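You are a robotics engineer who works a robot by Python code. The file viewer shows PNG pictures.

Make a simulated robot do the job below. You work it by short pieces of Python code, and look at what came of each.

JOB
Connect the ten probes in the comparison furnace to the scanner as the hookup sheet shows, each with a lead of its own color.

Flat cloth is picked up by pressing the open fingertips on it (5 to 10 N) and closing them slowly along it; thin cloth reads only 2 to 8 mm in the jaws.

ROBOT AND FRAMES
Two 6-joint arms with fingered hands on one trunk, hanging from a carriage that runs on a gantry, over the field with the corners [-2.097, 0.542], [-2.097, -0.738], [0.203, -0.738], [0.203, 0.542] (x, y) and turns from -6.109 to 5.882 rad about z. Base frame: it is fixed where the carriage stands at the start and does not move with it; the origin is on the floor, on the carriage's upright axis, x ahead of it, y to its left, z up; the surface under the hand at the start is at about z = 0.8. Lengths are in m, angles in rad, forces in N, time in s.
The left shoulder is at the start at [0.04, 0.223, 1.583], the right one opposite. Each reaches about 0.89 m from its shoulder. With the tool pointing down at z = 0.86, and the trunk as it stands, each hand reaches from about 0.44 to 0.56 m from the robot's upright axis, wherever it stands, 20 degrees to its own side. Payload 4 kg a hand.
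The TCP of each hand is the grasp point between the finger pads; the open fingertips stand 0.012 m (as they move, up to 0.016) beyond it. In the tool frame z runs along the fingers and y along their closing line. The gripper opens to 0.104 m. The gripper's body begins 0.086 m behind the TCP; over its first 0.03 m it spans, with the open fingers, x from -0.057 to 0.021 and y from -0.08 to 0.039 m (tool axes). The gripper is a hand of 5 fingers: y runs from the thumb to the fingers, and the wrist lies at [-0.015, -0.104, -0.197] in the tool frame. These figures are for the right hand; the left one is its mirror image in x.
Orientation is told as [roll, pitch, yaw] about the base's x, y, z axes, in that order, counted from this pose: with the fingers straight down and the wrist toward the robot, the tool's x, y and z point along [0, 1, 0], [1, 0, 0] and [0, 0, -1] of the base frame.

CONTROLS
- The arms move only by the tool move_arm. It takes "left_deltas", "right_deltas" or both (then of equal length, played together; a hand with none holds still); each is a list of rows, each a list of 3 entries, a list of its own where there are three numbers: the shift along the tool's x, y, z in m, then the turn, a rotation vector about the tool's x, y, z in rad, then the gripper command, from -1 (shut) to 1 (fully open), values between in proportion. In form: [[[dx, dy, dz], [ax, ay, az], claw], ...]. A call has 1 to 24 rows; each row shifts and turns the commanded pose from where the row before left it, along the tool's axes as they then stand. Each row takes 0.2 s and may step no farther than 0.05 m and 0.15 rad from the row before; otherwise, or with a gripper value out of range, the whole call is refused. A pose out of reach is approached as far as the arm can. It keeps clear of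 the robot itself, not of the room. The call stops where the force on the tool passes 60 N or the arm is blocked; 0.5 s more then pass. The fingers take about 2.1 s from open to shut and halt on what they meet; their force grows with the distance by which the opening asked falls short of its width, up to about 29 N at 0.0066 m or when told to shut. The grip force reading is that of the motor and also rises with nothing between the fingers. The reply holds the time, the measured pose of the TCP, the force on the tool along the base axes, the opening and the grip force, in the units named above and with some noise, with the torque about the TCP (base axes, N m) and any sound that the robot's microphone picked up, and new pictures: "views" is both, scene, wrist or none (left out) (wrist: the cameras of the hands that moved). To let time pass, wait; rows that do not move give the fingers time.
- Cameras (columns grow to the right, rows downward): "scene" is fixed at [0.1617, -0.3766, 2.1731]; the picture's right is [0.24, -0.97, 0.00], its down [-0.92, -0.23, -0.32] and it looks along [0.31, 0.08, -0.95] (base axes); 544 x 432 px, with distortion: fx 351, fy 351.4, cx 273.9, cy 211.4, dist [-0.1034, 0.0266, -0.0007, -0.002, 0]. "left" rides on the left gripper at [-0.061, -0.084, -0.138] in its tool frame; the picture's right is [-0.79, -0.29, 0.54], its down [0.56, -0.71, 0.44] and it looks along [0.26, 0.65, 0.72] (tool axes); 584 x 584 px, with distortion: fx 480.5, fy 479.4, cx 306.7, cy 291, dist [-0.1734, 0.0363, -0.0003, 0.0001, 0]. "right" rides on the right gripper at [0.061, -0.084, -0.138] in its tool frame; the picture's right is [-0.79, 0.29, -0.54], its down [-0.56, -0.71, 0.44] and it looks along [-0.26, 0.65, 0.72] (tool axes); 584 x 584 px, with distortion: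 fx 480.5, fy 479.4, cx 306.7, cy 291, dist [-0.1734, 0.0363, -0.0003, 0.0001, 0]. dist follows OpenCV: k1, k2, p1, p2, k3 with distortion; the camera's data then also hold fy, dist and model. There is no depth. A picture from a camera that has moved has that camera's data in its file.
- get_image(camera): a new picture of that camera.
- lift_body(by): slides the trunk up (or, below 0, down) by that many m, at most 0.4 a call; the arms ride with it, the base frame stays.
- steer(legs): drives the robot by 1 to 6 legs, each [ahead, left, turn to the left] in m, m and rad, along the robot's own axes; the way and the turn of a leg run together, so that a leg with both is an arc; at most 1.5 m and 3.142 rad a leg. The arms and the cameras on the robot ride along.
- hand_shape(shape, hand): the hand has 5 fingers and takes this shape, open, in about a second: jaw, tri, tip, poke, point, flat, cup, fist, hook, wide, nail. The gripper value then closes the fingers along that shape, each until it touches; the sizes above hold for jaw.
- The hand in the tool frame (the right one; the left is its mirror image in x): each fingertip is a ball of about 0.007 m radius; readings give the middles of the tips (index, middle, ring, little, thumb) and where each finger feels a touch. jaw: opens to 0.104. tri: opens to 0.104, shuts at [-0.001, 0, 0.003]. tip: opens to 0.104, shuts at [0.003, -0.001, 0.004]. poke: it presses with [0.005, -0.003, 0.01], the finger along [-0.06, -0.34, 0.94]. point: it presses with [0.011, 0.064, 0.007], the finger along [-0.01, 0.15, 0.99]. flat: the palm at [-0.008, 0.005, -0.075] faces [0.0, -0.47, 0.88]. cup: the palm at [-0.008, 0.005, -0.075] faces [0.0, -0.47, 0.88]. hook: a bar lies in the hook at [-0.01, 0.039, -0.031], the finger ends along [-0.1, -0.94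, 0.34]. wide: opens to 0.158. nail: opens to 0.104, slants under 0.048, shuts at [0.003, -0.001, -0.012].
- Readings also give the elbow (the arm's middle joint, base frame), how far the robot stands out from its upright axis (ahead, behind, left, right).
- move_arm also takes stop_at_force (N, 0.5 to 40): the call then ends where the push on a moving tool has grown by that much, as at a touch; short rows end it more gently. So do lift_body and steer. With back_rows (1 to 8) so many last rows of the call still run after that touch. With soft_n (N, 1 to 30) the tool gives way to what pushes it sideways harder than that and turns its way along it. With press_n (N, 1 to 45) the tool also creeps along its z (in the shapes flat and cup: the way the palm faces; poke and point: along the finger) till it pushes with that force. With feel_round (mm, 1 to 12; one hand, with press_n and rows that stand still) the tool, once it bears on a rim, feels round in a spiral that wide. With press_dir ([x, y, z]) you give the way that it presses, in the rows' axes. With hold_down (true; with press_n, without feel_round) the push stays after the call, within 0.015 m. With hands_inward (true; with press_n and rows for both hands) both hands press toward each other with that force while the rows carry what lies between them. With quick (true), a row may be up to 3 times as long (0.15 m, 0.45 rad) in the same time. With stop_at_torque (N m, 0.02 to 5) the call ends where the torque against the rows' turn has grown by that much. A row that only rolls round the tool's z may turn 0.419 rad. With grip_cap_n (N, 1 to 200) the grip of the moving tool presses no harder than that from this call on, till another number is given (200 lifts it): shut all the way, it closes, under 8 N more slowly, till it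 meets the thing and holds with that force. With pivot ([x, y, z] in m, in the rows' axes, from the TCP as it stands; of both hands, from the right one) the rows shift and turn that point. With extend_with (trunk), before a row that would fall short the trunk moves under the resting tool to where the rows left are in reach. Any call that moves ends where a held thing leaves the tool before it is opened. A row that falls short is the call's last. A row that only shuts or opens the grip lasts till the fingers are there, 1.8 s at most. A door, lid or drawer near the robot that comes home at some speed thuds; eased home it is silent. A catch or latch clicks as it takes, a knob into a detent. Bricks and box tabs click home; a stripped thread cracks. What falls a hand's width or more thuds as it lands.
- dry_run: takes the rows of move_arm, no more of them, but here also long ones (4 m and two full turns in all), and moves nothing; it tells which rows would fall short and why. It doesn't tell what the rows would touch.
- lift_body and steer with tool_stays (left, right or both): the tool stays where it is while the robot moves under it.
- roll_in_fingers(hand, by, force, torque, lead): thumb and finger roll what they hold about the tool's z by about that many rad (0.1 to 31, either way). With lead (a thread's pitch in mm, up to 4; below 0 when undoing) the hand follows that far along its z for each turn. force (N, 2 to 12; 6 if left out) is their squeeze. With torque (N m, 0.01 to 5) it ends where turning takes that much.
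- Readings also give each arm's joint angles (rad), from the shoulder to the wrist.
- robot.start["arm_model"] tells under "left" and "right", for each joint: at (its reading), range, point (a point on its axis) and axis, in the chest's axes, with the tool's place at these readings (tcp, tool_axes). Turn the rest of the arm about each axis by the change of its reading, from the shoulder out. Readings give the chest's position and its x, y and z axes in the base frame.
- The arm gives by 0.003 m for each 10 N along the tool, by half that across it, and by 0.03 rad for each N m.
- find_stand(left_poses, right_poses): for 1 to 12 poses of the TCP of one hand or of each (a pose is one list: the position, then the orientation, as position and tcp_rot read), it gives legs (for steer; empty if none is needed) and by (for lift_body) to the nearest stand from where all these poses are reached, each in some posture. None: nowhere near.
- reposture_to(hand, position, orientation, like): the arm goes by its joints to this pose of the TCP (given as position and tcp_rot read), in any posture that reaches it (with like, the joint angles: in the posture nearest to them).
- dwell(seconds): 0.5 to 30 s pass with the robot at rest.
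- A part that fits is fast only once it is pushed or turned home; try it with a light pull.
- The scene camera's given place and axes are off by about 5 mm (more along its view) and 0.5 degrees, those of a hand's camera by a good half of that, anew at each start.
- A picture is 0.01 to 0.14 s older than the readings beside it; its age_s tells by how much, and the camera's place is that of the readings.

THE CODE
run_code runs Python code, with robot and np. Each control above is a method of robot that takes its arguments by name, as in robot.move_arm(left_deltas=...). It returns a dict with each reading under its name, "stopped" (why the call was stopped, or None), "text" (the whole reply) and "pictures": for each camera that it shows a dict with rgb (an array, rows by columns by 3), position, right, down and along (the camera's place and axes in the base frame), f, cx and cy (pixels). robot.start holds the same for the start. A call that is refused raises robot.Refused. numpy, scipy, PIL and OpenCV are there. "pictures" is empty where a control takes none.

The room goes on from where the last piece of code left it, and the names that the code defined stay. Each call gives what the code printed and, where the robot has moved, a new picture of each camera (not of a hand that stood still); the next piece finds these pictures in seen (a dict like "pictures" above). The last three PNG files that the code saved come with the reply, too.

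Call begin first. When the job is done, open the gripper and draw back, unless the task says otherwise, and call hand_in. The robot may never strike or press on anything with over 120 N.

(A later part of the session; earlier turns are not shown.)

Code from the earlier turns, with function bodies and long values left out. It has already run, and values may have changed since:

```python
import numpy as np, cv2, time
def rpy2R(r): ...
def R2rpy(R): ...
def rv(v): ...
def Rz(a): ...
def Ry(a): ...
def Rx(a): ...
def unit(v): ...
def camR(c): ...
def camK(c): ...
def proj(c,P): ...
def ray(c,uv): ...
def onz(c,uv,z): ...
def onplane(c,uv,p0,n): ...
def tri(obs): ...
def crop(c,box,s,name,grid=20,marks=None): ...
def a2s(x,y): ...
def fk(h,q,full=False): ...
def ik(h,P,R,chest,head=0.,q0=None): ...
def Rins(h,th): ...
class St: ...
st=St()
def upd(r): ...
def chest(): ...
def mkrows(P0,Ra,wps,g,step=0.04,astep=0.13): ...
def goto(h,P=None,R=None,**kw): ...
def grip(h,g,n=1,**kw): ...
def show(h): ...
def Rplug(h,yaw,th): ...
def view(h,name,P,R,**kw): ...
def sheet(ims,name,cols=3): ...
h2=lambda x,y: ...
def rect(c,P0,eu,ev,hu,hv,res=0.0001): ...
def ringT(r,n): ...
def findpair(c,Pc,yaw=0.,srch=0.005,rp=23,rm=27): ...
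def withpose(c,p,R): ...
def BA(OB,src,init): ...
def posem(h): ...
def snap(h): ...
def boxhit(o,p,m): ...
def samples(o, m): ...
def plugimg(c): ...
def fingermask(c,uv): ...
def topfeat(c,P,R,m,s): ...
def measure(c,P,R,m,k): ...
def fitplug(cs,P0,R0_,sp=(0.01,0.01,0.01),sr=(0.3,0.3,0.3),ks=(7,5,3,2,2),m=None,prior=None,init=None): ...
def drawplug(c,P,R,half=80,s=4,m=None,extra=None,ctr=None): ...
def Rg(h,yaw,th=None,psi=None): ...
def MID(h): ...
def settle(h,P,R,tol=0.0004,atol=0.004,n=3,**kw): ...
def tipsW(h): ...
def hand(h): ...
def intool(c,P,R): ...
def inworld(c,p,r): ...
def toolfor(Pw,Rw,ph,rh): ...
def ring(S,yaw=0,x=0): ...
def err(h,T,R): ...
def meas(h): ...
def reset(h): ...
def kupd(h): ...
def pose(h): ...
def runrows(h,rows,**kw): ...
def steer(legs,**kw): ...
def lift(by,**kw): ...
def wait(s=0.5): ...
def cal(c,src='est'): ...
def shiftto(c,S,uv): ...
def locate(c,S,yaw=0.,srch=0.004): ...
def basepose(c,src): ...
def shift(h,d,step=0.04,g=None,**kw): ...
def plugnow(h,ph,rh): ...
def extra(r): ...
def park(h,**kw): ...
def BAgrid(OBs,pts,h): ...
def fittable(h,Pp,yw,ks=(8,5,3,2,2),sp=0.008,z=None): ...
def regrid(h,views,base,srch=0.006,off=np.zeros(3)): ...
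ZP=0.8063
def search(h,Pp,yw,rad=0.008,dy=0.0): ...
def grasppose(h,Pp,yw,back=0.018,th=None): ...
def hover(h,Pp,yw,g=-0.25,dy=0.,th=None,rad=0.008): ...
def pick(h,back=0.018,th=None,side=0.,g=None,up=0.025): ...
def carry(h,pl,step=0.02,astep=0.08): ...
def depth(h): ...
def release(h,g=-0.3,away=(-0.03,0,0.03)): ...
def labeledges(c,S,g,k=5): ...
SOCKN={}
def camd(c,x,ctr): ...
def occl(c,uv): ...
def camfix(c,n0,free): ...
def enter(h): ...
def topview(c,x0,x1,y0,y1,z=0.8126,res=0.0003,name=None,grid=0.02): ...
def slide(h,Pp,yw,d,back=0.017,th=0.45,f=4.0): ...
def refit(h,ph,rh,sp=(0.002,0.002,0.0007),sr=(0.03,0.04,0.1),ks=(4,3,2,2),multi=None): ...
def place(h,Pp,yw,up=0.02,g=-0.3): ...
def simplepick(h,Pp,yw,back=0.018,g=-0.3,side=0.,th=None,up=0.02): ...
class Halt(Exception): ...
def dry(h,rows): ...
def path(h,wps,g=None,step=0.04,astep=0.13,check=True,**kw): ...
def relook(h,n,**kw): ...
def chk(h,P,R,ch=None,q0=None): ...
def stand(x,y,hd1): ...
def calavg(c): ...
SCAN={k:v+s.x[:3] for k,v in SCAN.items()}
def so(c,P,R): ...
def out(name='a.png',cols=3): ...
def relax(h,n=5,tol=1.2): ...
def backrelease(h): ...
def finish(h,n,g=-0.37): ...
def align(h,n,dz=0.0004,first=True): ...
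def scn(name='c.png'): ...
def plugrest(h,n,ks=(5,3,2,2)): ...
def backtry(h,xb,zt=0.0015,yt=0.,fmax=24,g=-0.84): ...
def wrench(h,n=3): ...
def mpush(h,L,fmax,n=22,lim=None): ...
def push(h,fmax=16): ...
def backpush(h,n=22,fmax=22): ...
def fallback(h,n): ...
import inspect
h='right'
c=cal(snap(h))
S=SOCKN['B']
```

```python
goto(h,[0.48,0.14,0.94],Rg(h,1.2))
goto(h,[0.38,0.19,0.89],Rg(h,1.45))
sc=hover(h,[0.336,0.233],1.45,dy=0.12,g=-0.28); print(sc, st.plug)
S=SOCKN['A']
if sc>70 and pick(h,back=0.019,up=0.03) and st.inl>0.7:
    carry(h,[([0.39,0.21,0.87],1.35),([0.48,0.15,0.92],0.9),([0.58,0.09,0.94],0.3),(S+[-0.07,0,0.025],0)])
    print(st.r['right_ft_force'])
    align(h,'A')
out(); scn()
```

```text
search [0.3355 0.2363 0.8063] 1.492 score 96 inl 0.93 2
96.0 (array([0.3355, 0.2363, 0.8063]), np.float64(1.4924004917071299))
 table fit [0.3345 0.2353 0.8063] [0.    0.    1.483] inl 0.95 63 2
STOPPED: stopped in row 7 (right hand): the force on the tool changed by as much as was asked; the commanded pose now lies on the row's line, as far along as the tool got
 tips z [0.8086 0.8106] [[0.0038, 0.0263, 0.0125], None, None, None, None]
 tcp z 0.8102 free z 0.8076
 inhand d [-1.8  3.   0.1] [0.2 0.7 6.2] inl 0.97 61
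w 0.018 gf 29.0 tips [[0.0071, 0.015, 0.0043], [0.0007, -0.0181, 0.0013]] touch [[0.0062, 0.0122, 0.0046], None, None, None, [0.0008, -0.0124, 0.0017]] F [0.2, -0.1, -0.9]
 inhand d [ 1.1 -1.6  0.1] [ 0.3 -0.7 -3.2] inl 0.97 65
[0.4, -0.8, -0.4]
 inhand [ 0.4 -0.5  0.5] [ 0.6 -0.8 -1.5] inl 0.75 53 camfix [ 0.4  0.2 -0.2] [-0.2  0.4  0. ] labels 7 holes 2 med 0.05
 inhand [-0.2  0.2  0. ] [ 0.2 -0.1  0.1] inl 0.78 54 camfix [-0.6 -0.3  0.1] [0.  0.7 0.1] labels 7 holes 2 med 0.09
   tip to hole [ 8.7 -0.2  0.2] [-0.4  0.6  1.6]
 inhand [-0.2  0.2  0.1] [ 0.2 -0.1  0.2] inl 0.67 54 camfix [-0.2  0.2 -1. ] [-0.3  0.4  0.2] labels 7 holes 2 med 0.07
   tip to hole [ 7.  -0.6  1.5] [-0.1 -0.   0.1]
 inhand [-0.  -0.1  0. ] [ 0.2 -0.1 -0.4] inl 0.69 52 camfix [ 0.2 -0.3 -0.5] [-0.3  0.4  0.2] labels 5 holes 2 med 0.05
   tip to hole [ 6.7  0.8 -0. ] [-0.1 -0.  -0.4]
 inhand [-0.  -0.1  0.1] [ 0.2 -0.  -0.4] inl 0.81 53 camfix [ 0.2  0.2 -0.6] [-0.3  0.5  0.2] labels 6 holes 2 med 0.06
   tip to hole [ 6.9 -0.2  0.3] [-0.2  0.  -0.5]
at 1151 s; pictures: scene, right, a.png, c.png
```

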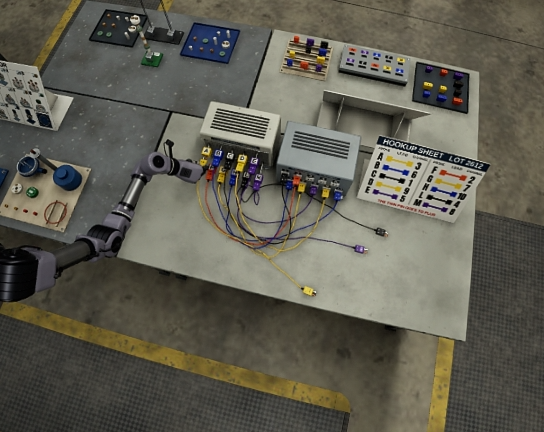

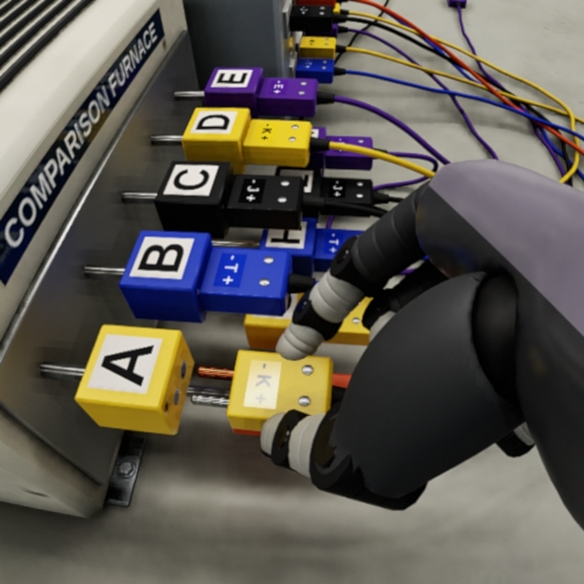

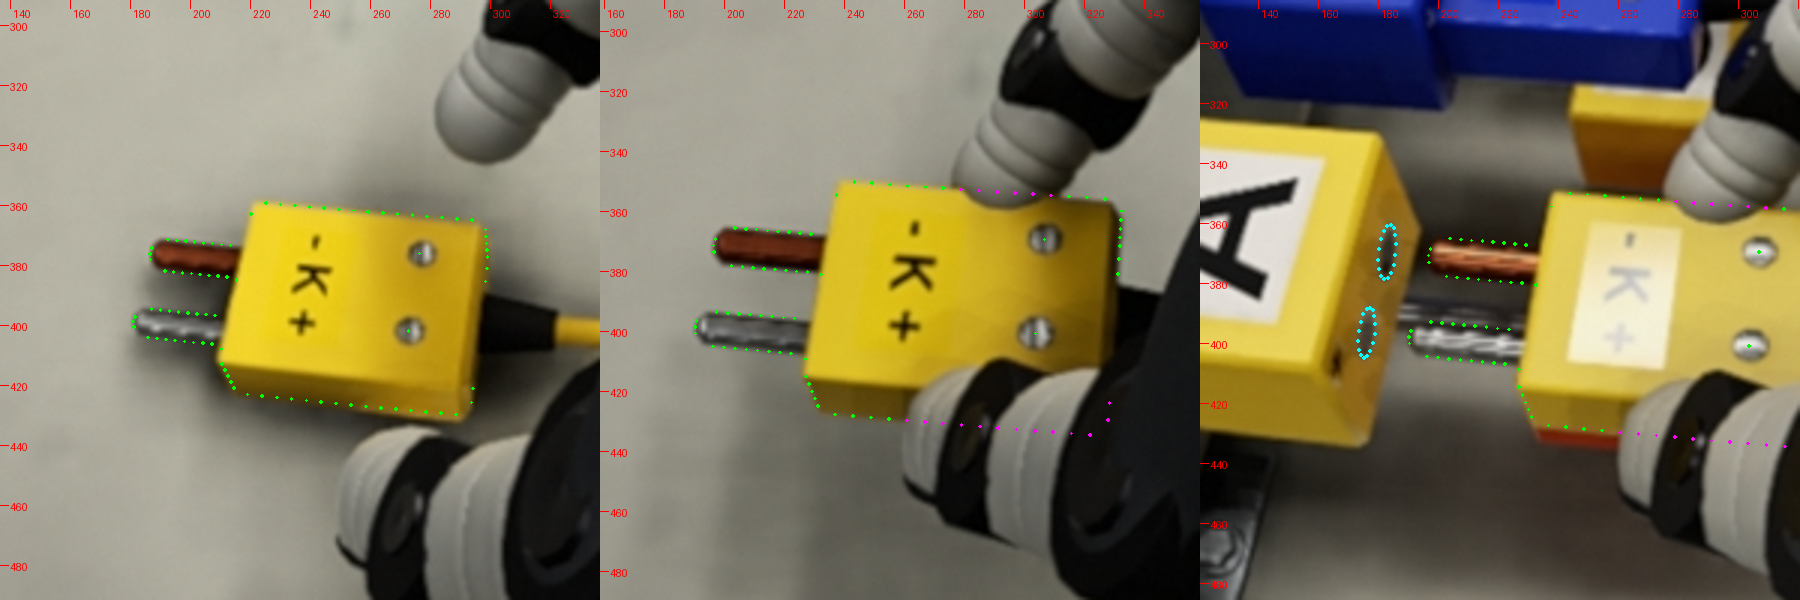

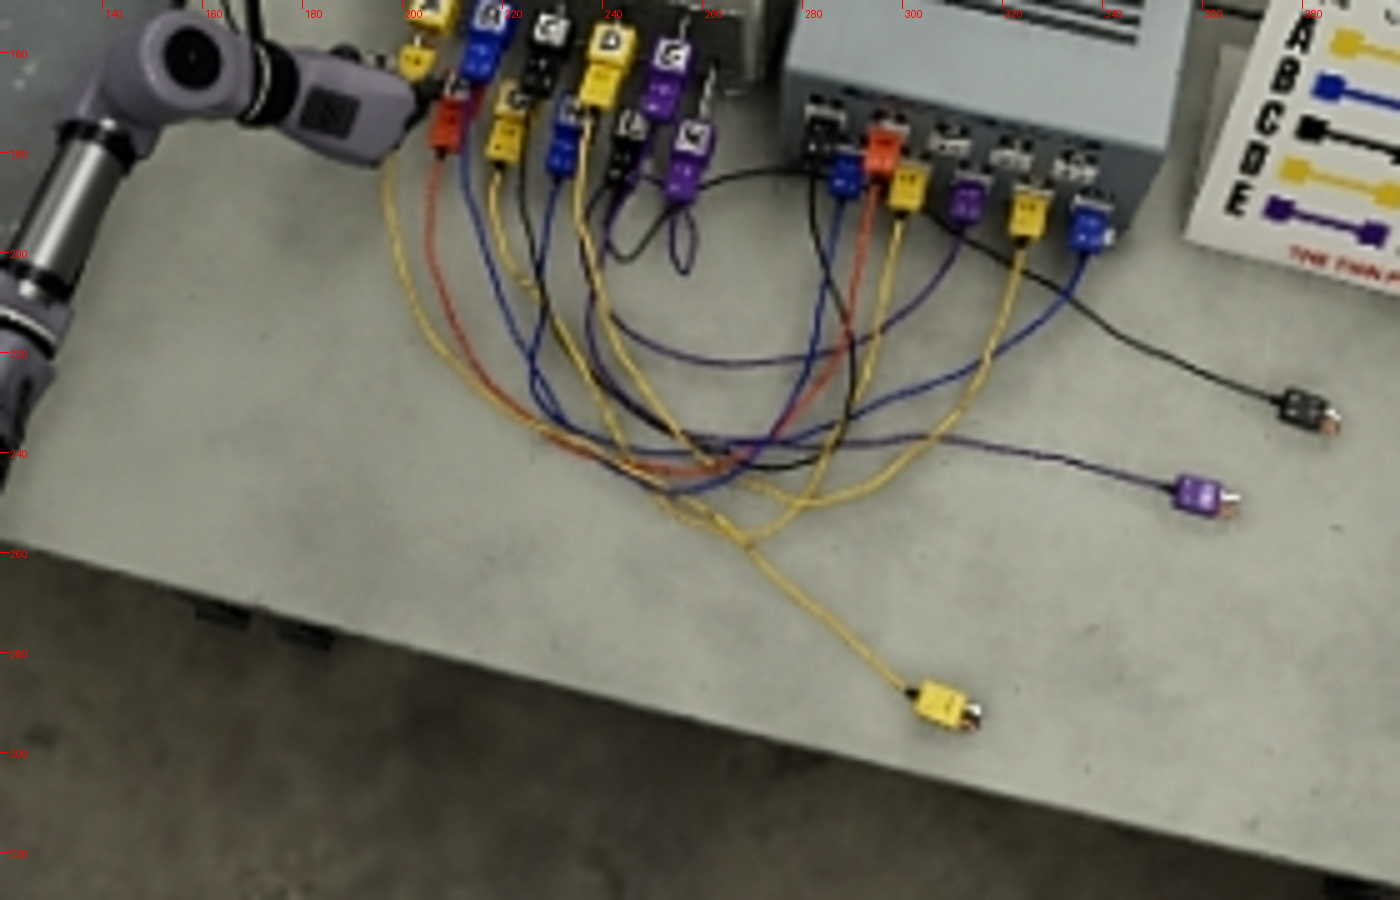

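```python
if enter(h) and finish(h,'A'):
    goto(h,[0.6,0.08,0.97],Rg(h,0.6))
out(); scn()
```

```text
STOPPED: stopped in row 12 (right hand): the force on the tool changed by as much as was asked; the commanded pose now lies on the row's line, as far along as the tool got
 inhand d [ 0.  -0.7 -0. ] [ 0.6 -0.3 -1.2] inl 0.71 59
 entered [-11.    0.7  -0.4] [-1.43, 0.1, -0.2] seen [-11.    0.   -0.5]
   [-10.7   1.6   0.1] [-1.5 -0.1  0. ] [ 0.03 -0.01  0.  ] 
   [-10.6   1.7  -0.9] [-3.9  0.3  0.2] [0.   0.01 0.01] 
   [-10.    0.6  -1. ] [-5.9  0.6  1. ] [ 0.03  0.02 -0.  ] 
   [-7.9  1.4 -1.2] [-3.9  0.4  1.3] [0.06 0.03 0.01] 
   [-7.7  0.5 -0.9] [-7.   0.4  1.5] [ 0.06  0.01 -0.01] 
   [-5.9  0.3 -0.6] [-9.1  0.7  2.9] [ 0.07  0.04 -0.04] 
   [-5.   0.4 -0. ] [-9.5  0.8  1.6] [ 0.1  -0.02  0.01] 
   [-4.3  1.1 -0.1] [-11.8   0.8   2.8] [0.04 0.03 0.05] 
   [-3.4  1.3  0.2] [-16.4   2.    5.3] [0.03 0.07 0.03] 
heard snap
   SNAP [-10.28, 2.49, 2.54]
 pull [4.18, 0.54, -2.05]
w 0.035 gf 0.0 tips [[0.008, 0.0239, 0.0044], [0.0007, -0.025, 0.0026]] touch None F [0.5, 1.0, -0.2]
DONE A
at 1181 s; pictures: scene, right, a.png, c.png
```

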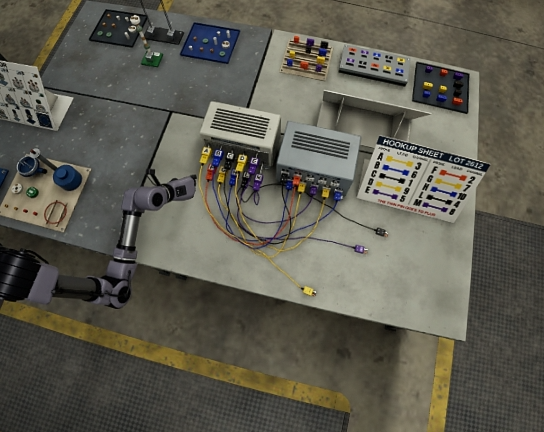

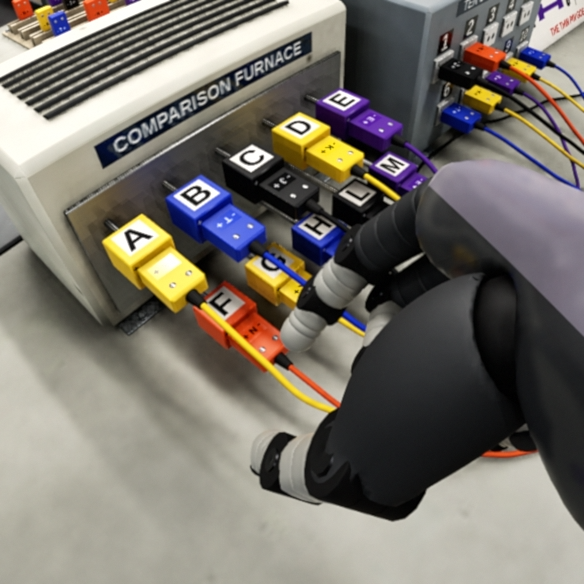

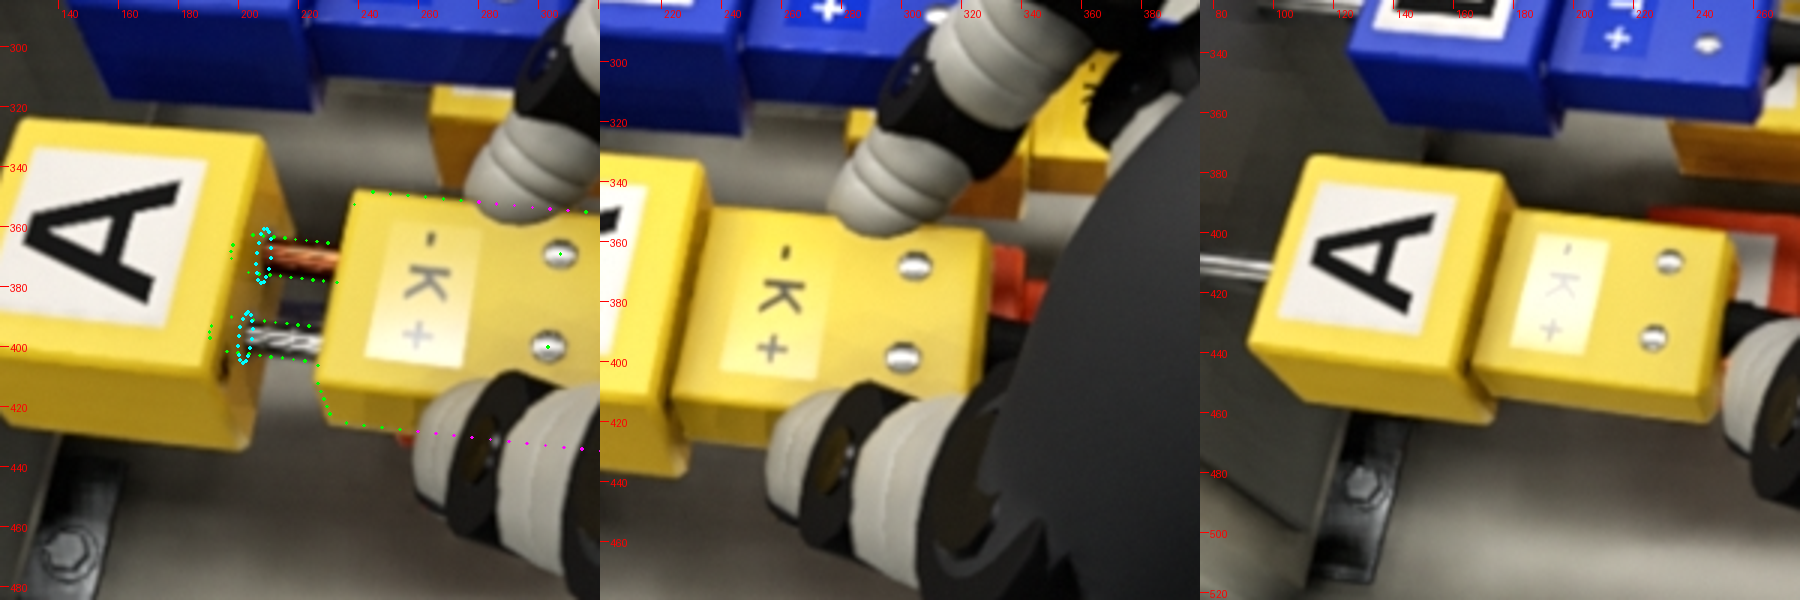

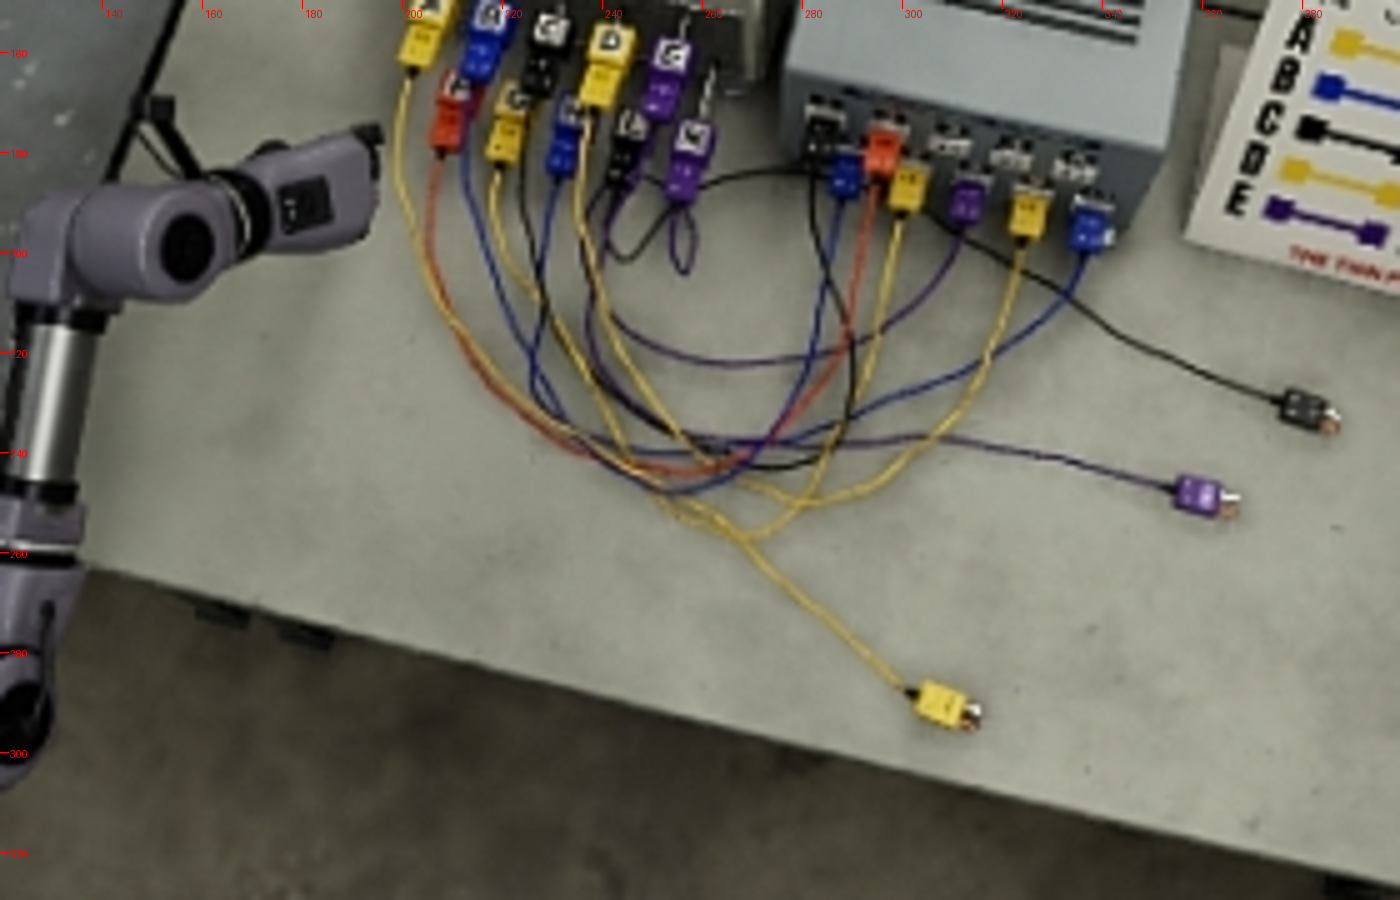

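```python
goto(h,[0.62,0.12,1.1],rpy2R([0,-0.3,0])); park(h)
stand(0.04,-0.733,-0.33)
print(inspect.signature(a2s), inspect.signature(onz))
c=snap('scene')
crop(c,(295,278,325,303),24,'b.png')
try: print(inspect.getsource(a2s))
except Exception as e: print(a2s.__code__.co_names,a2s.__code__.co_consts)
```

```text
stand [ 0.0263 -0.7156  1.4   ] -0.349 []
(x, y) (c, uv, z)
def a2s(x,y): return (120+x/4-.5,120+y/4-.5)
at 1192 s; pictures: scene, right, left, b.png
```

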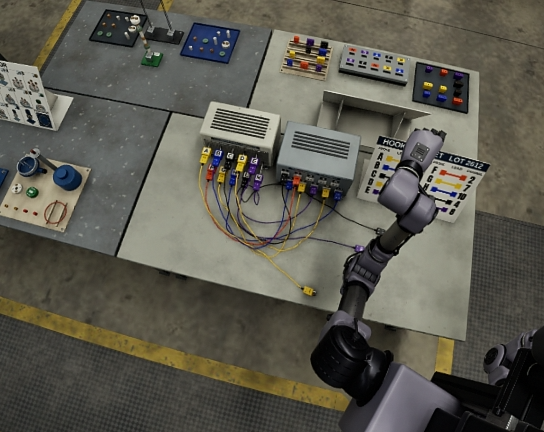

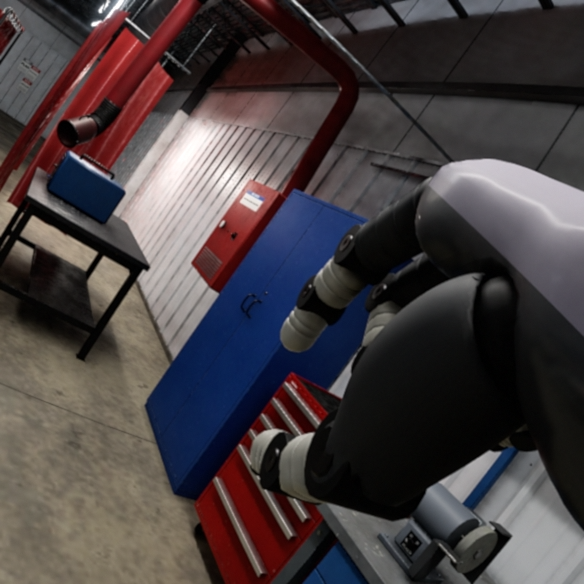

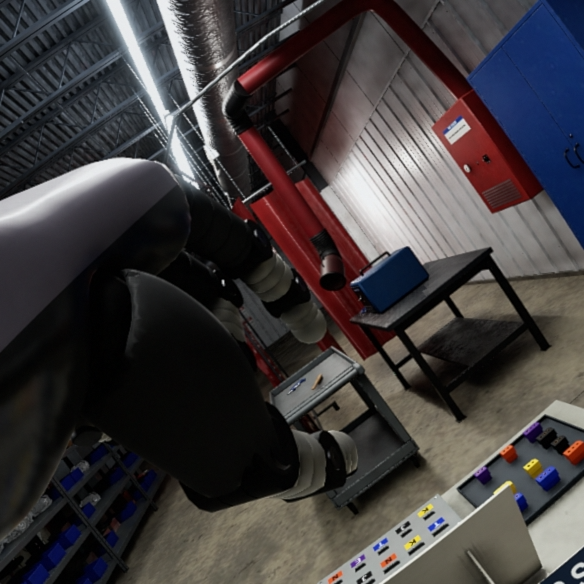

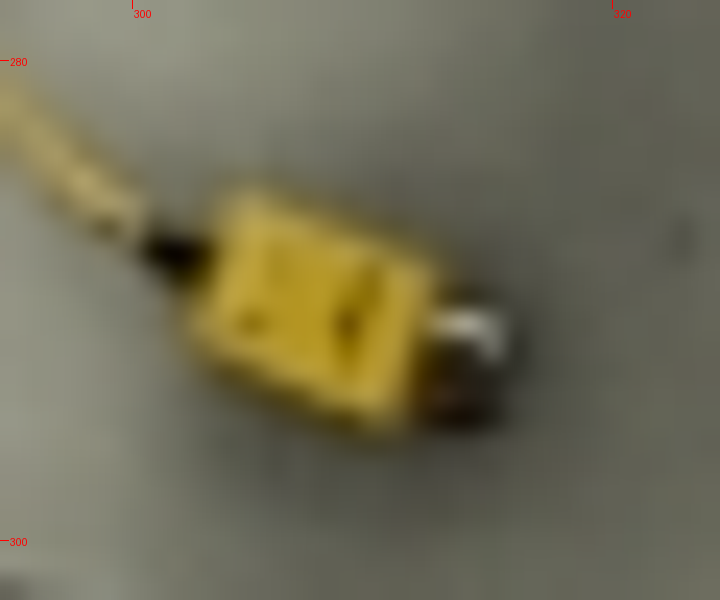

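```python
stand(0.04,-0.733,-0.33)
f=onz(c,(295+420/24-.5,278+345/24-.5),0.8126); b=onz(c,(295+215/24-.5,278+262/24-.5),0.8126); print(f,b,np.arctan2(*(f-b)[[1,0]]))
# reference: purple plug & black plug in the same scene camera
print(onz(c,(120+1325/5-.5,150+414/5-.5),0.8126),'black true 0.623,-0.719')
h='left'; hd=chest()[1]
yw=-1.72
T0,R=grasppose(h,f[:2],yw,0.019); print(chk(h,T0,R),chk(h,T0+[0,0,0.06],R))
```

```text
stand [ 0.0401 -0.7334  1.4006] -0.349 []
[ 0.3316 -0.4851  0.8126] [ 0.3368 -0.4504  0.8126] -1.7183613033208947
[ 0.6326 -0.7236  0.8126] black true 0.623,-0.719
(0.0, 0.24, array([-0.91,  0.61,  0.  ,  1.88,  0.92, -0.19,  0.38])) (0.0, 0.07, array([-1.08,  0.73,  0.  ,  1.99,  0.25, -0.08,  1.13]))
at 1193 s; pictures: scene, right, left
```

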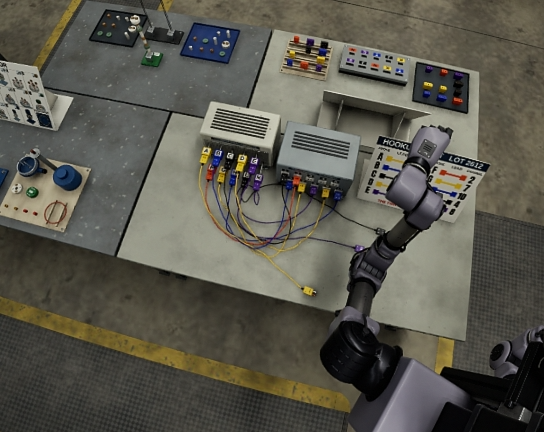

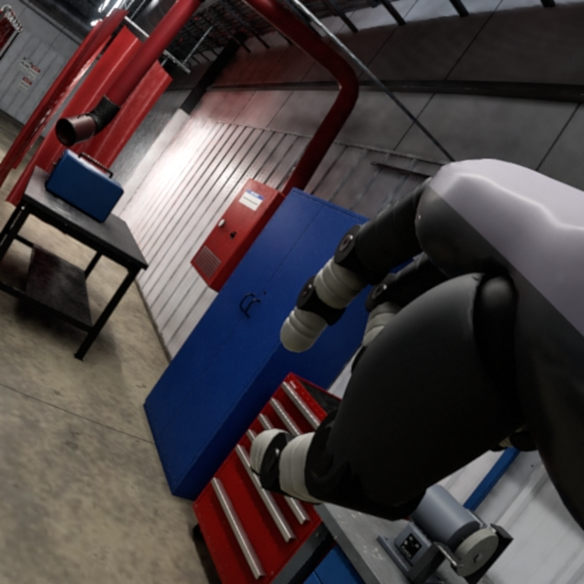

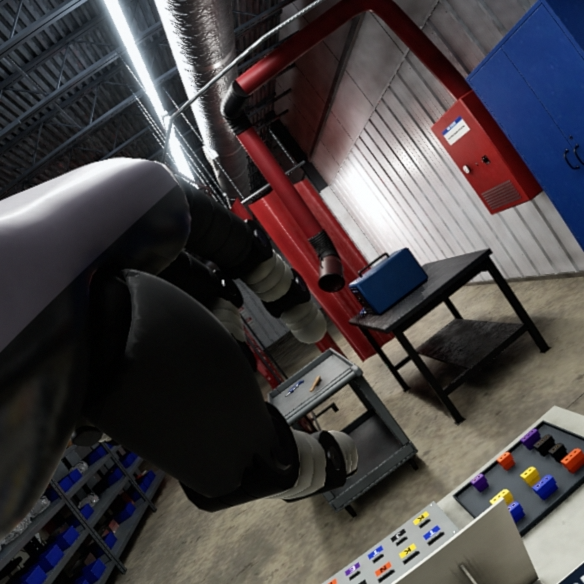

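```python
goto(h,[0.62,-0.62,1.12],Rz(hd)@rpy2R([0,-0.3,0]))
goto(h,[0.52,-0.50,0.96],Rg(h,-1.2))
goto(h,[0.40,-0.46,0.87],Rg(h,-1.6))
sc=hover(h,[0.325,-0.482],-1.72,dy=0.12,g=-0.28); print(sc, st.plug)
out()
```

```text
reach? (0.0069, 0.02, array([-1.13,  0.75,  0.  ,  1.92,  0.01,  0.03,  1.39]))
Traceback (most recent call last):
  File "code101", line 4, in <module>
    sc=hover(h,[0.325,-0.482],-1.72,dy=0.12,g=-0.28); print(sc, st.plug)
  File "code54", line 11, in path
    if 'every row is in reach' not in t: raise Halt(t.split('\n')[0])
                                         ^^^^^^^^^^^^^^^^^^^^^^^^^^^^
Halt: left hand would fall short: row 2, 3 (row 2: the arm can't take that pose from this posture; short by 0.014 m and 0.017 rad; another posture of the arm reaches the last pose; with extend_with the robot looks for a place from which the rows are in reach)
at 1199 s; pictures: scene, left
```

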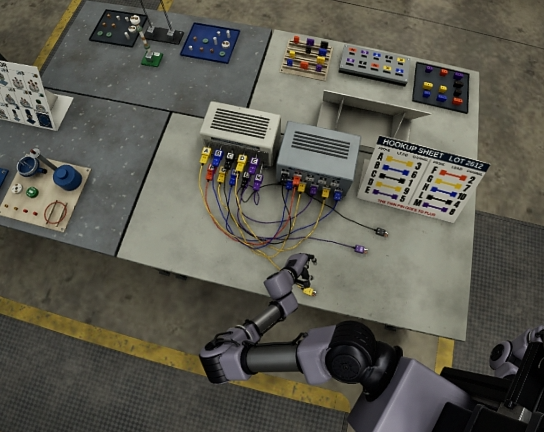

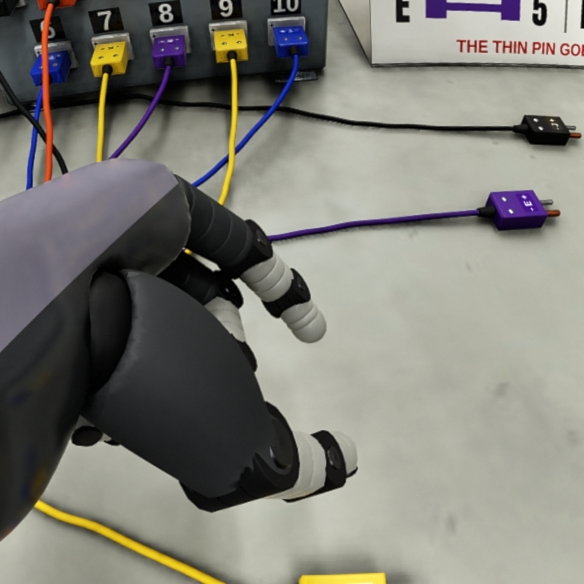

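```python
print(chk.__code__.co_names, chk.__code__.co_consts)
ch,hd=chest()
T0,R=grasppose(h,[0.325,-0.482],-1.72,0.019)
def ins(n):
    S=SCAN[n]; T,R2=grasppose(h,S[:2],0,0.019); T=T+[0,0,S[2]-ZP]; return T,R2
for dx,dy,dz,dh in [(0,0,0,0),(-0.03,0,0,0),(-0.06,0,0,0),(0,0,0.03,0),(0,0,0.06,0),(0,0,0,0.15),(-0.03,0,0,0.15),(0,0,0,-0.15)]:
    cc=(ch+[dx,dy,dz],hd+dh)
    res=[chk(h,T0,R,cc)[:2],chk(h,T0+[-0.012,0.012,0.065],R,cc)[:2],chk(h,*ins('3'),cc)[:2],chk(h,ins('3')[0]+[-0.07,0,0.025],ins('3')[1],cc)[:2]]
    print((dx,dy,dz,dh),res)
```

```text
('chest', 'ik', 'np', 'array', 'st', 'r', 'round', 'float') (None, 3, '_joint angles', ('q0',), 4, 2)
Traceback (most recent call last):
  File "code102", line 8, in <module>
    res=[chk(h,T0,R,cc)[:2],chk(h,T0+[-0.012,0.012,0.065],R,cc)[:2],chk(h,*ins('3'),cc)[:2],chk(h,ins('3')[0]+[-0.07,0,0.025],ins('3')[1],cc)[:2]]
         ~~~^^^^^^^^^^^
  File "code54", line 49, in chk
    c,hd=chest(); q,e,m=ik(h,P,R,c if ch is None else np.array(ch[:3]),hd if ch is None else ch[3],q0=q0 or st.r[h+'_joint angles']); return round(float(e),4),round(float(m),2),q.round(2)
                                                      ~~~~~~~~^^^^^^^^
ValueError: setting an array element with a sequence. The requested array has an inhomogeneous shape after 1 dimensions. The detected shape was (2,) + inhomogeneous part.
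at 1199 s; pictures: none, as the robot has not moved
```

```python
for dx,dy,dz,dh in [(0,0,0,0),(-0.03,0,0,0),(-0.06,0,0,0),(0,0,0.03,0),(0,0,0.06,0),(0,0,0,0.15),(-0.03,0,0,0.15),(0,0,0,-0.15)]:
    cc=list(ch+[dx,dy,dz])+[hd+dh]
    res=[chk(h,T0,R,cc)[:2],chk(h,T0+[-0.012,0.012,0.065],R,cc)[:2],chk(h,*ins('3'),cc)[:2],chk(h,ins('3')[0]+[-0.07,0,0.025],ins('3')[1],cc)[:2]]
    print((dx,dy,dz,dh),res)
```

```text
(0, 0, 0, 0) [(0.0, 0.22), (0.0069, 0.02), (0.0, 0.66), (0.0, 0.56)]
(-0.03, 0, 0, 0) [(0.0, 0.29), (0.0016, 0.07), (0.0, 0.66), (0.0, 0.6)]
(-0.06, 0, 0, 0) [(0.0, 0.36), (0.0, 0.13), (0.0, 0.66), (0.0, 0.64)]
(0, 0, 0.03, 0) [(0.0, 0.3), (0.0, 0.08), (0.0, 0.61), (0.0, 0.61)]
(0, 0, 0.06, 0) [(0.0, 0.38), (0.0, 0.16), (0.0, 0.55), (0.0, 0.57)]
(0, 0, 0, 0.15) [(0.0, 0.39), (0.0, 0.17), (0.0, 0.57), (0.0, 0.58)]
(-0.03, 0, 0, 0.15) [(0.0, 0.47), (0.0, 0.26), (0.0, 0.57), (0.0, 0.58)]
(0, 0, 0, -0.15) [(0.0, 0.08), (0.0374, 0.0), (0.0, 0.5), (0.0, 0.39)]
at 1199 s; pictures: none, as the robot has not moved
```

```python
goto(h,[0.44,-0.48,0.90],Rg(h,-1.5))
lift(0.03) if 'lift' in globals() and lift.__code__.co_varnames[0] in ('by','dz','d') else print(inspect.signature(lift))
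print(chest())
stand(0.04,-0.733,-0.2)
print(pose(h)[0])
```

```text
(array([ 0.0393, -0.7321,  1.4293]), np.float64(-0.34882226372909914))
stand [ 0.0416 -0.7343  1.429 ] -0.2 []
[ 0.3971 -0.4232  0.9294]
at 1202 s; pictures: scene, right, left
```

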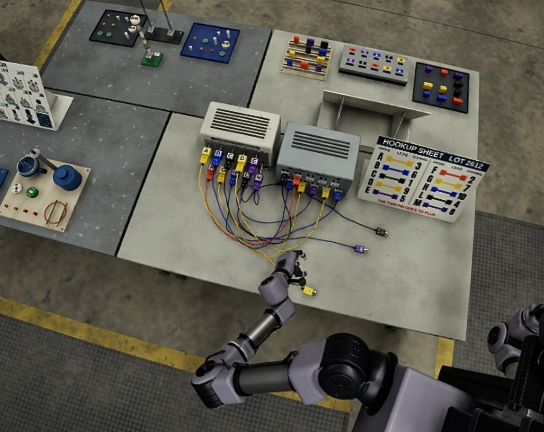

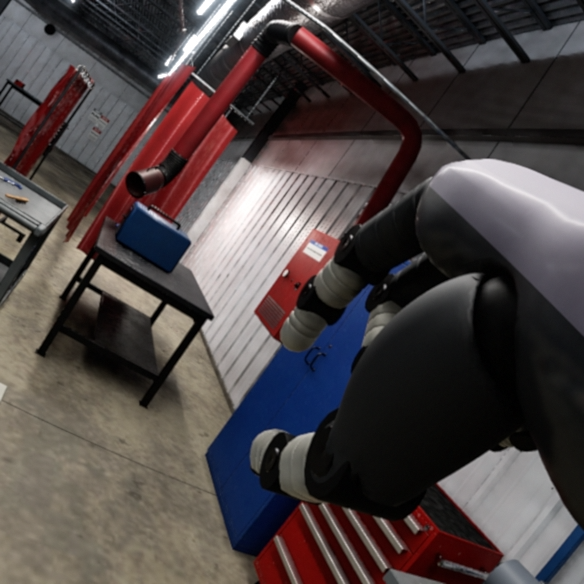

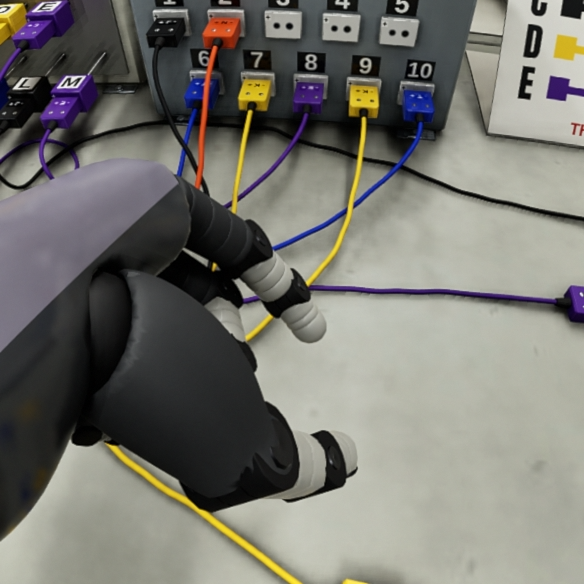

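```python
goto(h,[0.36,-0.45,0.88],Rg(h,-1.65))
sc=hover(h,[0.325,-0.482],-1.72,dy=0.12,g=-0.28); print(sc, st.plug)
S=SCAN['3']
if sc>70 and pick(h,back=0.019,up=0.03) and st.inl>0.7:
    carry(h,[([0.38,-0.48,0.87],-1.55),([0.47,-0.45,0.92],-0.95),([0.57,-0.41,0.945],-0.3)])
    print(st.r['left_ft_force'])
    carry(h,[(S+[-0.07,0,0.025],0)])
    print(st.r['left_ft_force'])
    align(h,'3')
out(); scn()
```

```text
search [ 0.3261 -0.481   0.8064] -1.718 score 92 inl 0.92 2
92.0 (array([ 0.3261, -0.481 ,  0.8064]), np.float64(-1.7181776091539556))
 table fit [ 0.3267 -0.4808  0.8064] [ 0.     0.    -1.718] inl 0.79 68 2
STOPPED: stopped in row 7 (left hand): the force on the tool changed by as much as was asked; the commanded pose now lies on the row's line, as far along as the tool got
 tips z [0.8093 0.8106] [[-0.0031, 0.026, 0.0117], None, None, None, None]
 tcp z 0.8108 free z 0.8082
 inhand d [-0.8 -1.6  0.1] [ 0.4  0.6 -2.8] inl 0.94 64
w 0.0181 gf 13.0 tips [[-0.0077, 0.0151, 0.0038], [0.0014, -0.0179, 0.0029]] touch [[-0.0057, 0.0106, 0.004], None, None, None, [0.0002, -0.0127, 0.003]] F [-0.1, -0.5, 0.2]
 inhand d [-0.3 -0.3  0.1] [ 0.3  0.4 -1.1] inl 0.98 65
[-0.3, -0.3, 0.3]
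[0.1, 0.5, -1.0]
 inhand [0.5 0.7 0. ] [ 0.  -0.3  2. ] inl 0.75 61 camfix [-0.6  0.1  0.7] [-0.  0. -0.] labels 0 holes 4 med 0.04
 inhand [0.8 1.1 0. ] [ 0.  -0.3  3.2] inl 0.76 63 camfix [-0.4 -0.1  0.1] [ 0.1 -0.  -0. ] labels 0 holes 4 med 0.07
   tip to hole [ 6.4 -0.6  0.8] [-0.1  0.   1.2]
 inhand [0.9 1.2 0. ] [ 0.  -0.3  3.3] inl 0.82 60 camfix [-0.3 -0.3  0.5] [0.  0.  0.1] labels 0 holes 4 med 0.05
   tip to hole [ 7.   0.4 -0.3] [-0.1  0.   0.2]
at 1224 s; pictures: scene, left, a.png, c.png
```

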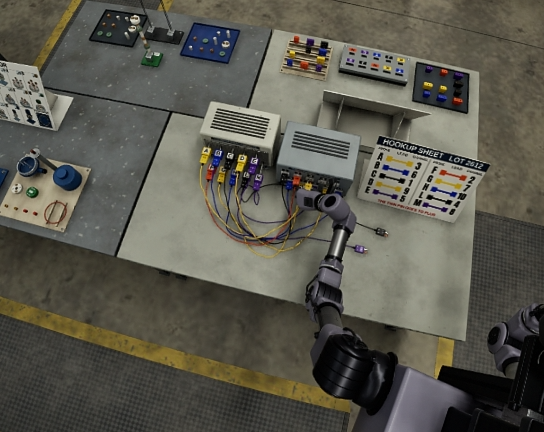

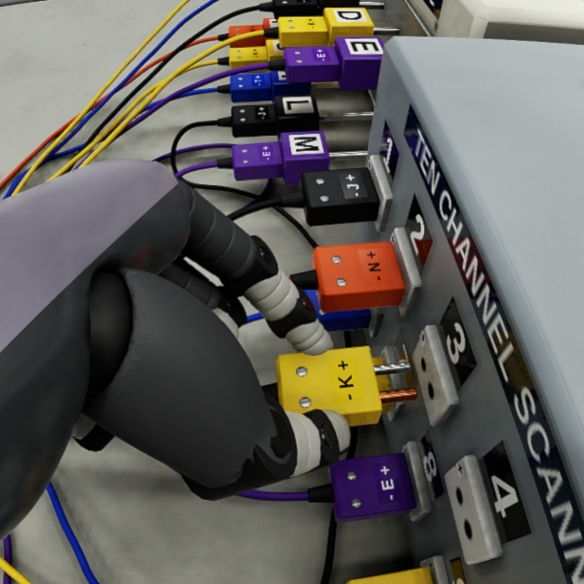

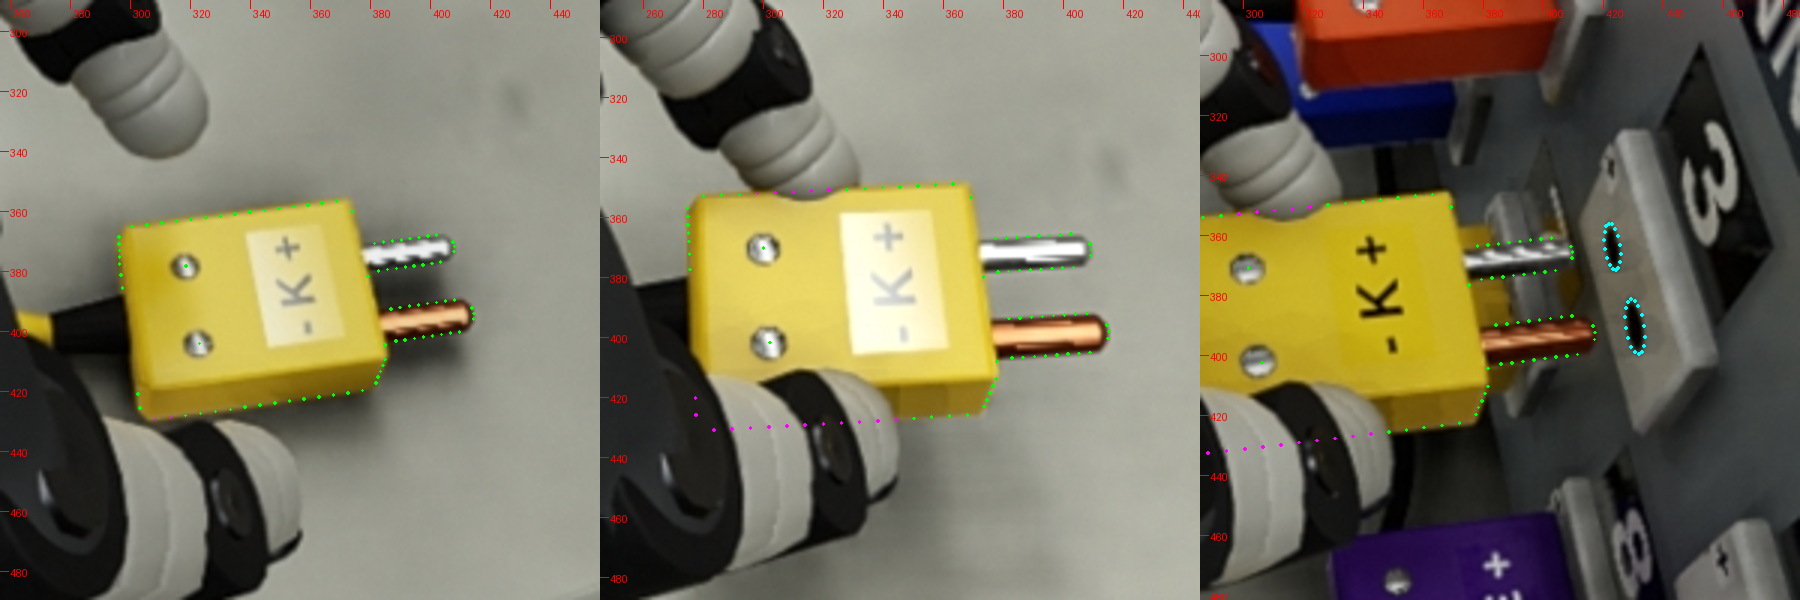

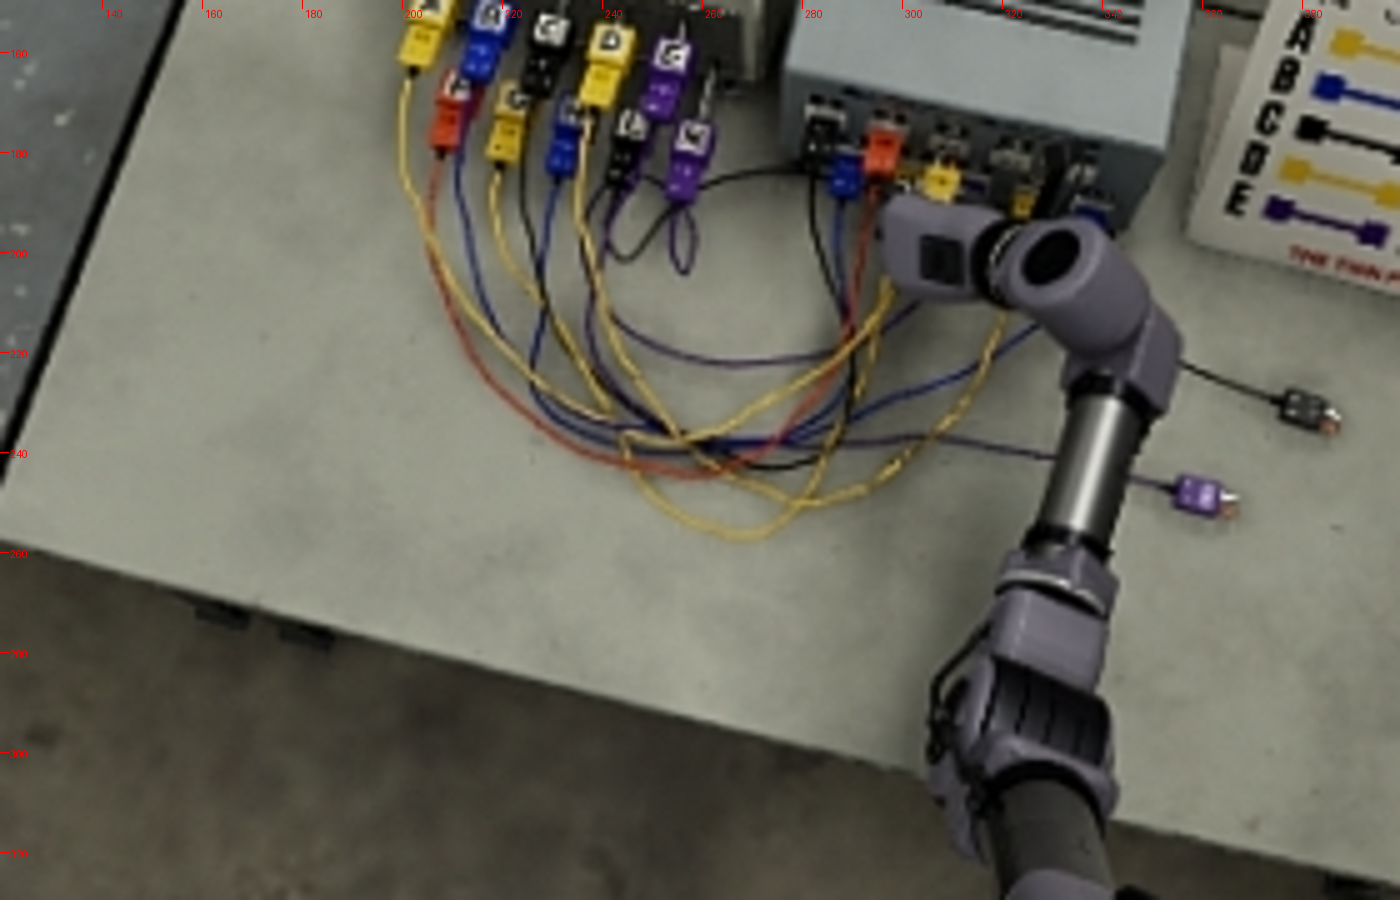

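```python
if enter(h) and finish(h,'3'):
    goto(h,[0.6,-0.48,0.97],Rg(h,-0.6))
out(); scn()
```

```text
inhand d [-1.6 -0.4 -0. ] [ 0.5  0.5 -2.6] inl 0.79 58
 entered [-9.2 -0.1  0.6] [-2.38, 1.11, 0.68] seen [-10.8  -0.5   0.6]
   [-9.4  0.4  0.7] [-2.5  2.1 -0.4] [-0.02 -0.02  0.  ] 
   [-9.  -0.  -1.1] [-4.9  2.1  0. ] [-0.02 -0.05 -0.06] 
   [-6.5 -0.4 -0.6] [-5.4  0.6  0.7] [ 0.04  0.02 -0.01] 
   [-5.4 -0.6 -0.7] [-7.2  0.2  0.9] [ 0.04  0.01 -0.01] 
   [-5.3 -0.2 -0.5] [-10.2  -0.9   2. ] [0.03 0.04 0.04] 
   [-4.2  0.2  0.1] [-12.9  -0.6   3.1] [0.02 0.05 0.05] 
   [-3.9  0.2  0.1] [-14.9  -1.    4. ] [-0.    0.06  0.06] 
   [-1.9 -0.8  1.1] [-13.6   0.3   1.9] [ 0.01 -0.01  0.  ] 
   [-1.6 -0.8  1.3] [-14.2   0.8   1.9] [ 0.02 -0.   -0.  ] 
heard snap
   SNAP [-9.98, 0.34, 1.34]
 pull [4.35, 0.11, -2.58]
w 0.0334 gf 0.0 tips [[-0.0087, 0.0227, 0.0042], [-0.0001, -0.0253, 0.0027]] touch None F [0.4, 1.6, 0.6]
DONE 3
at 1253 s; pictures: scene, left, a.png, c.png
```

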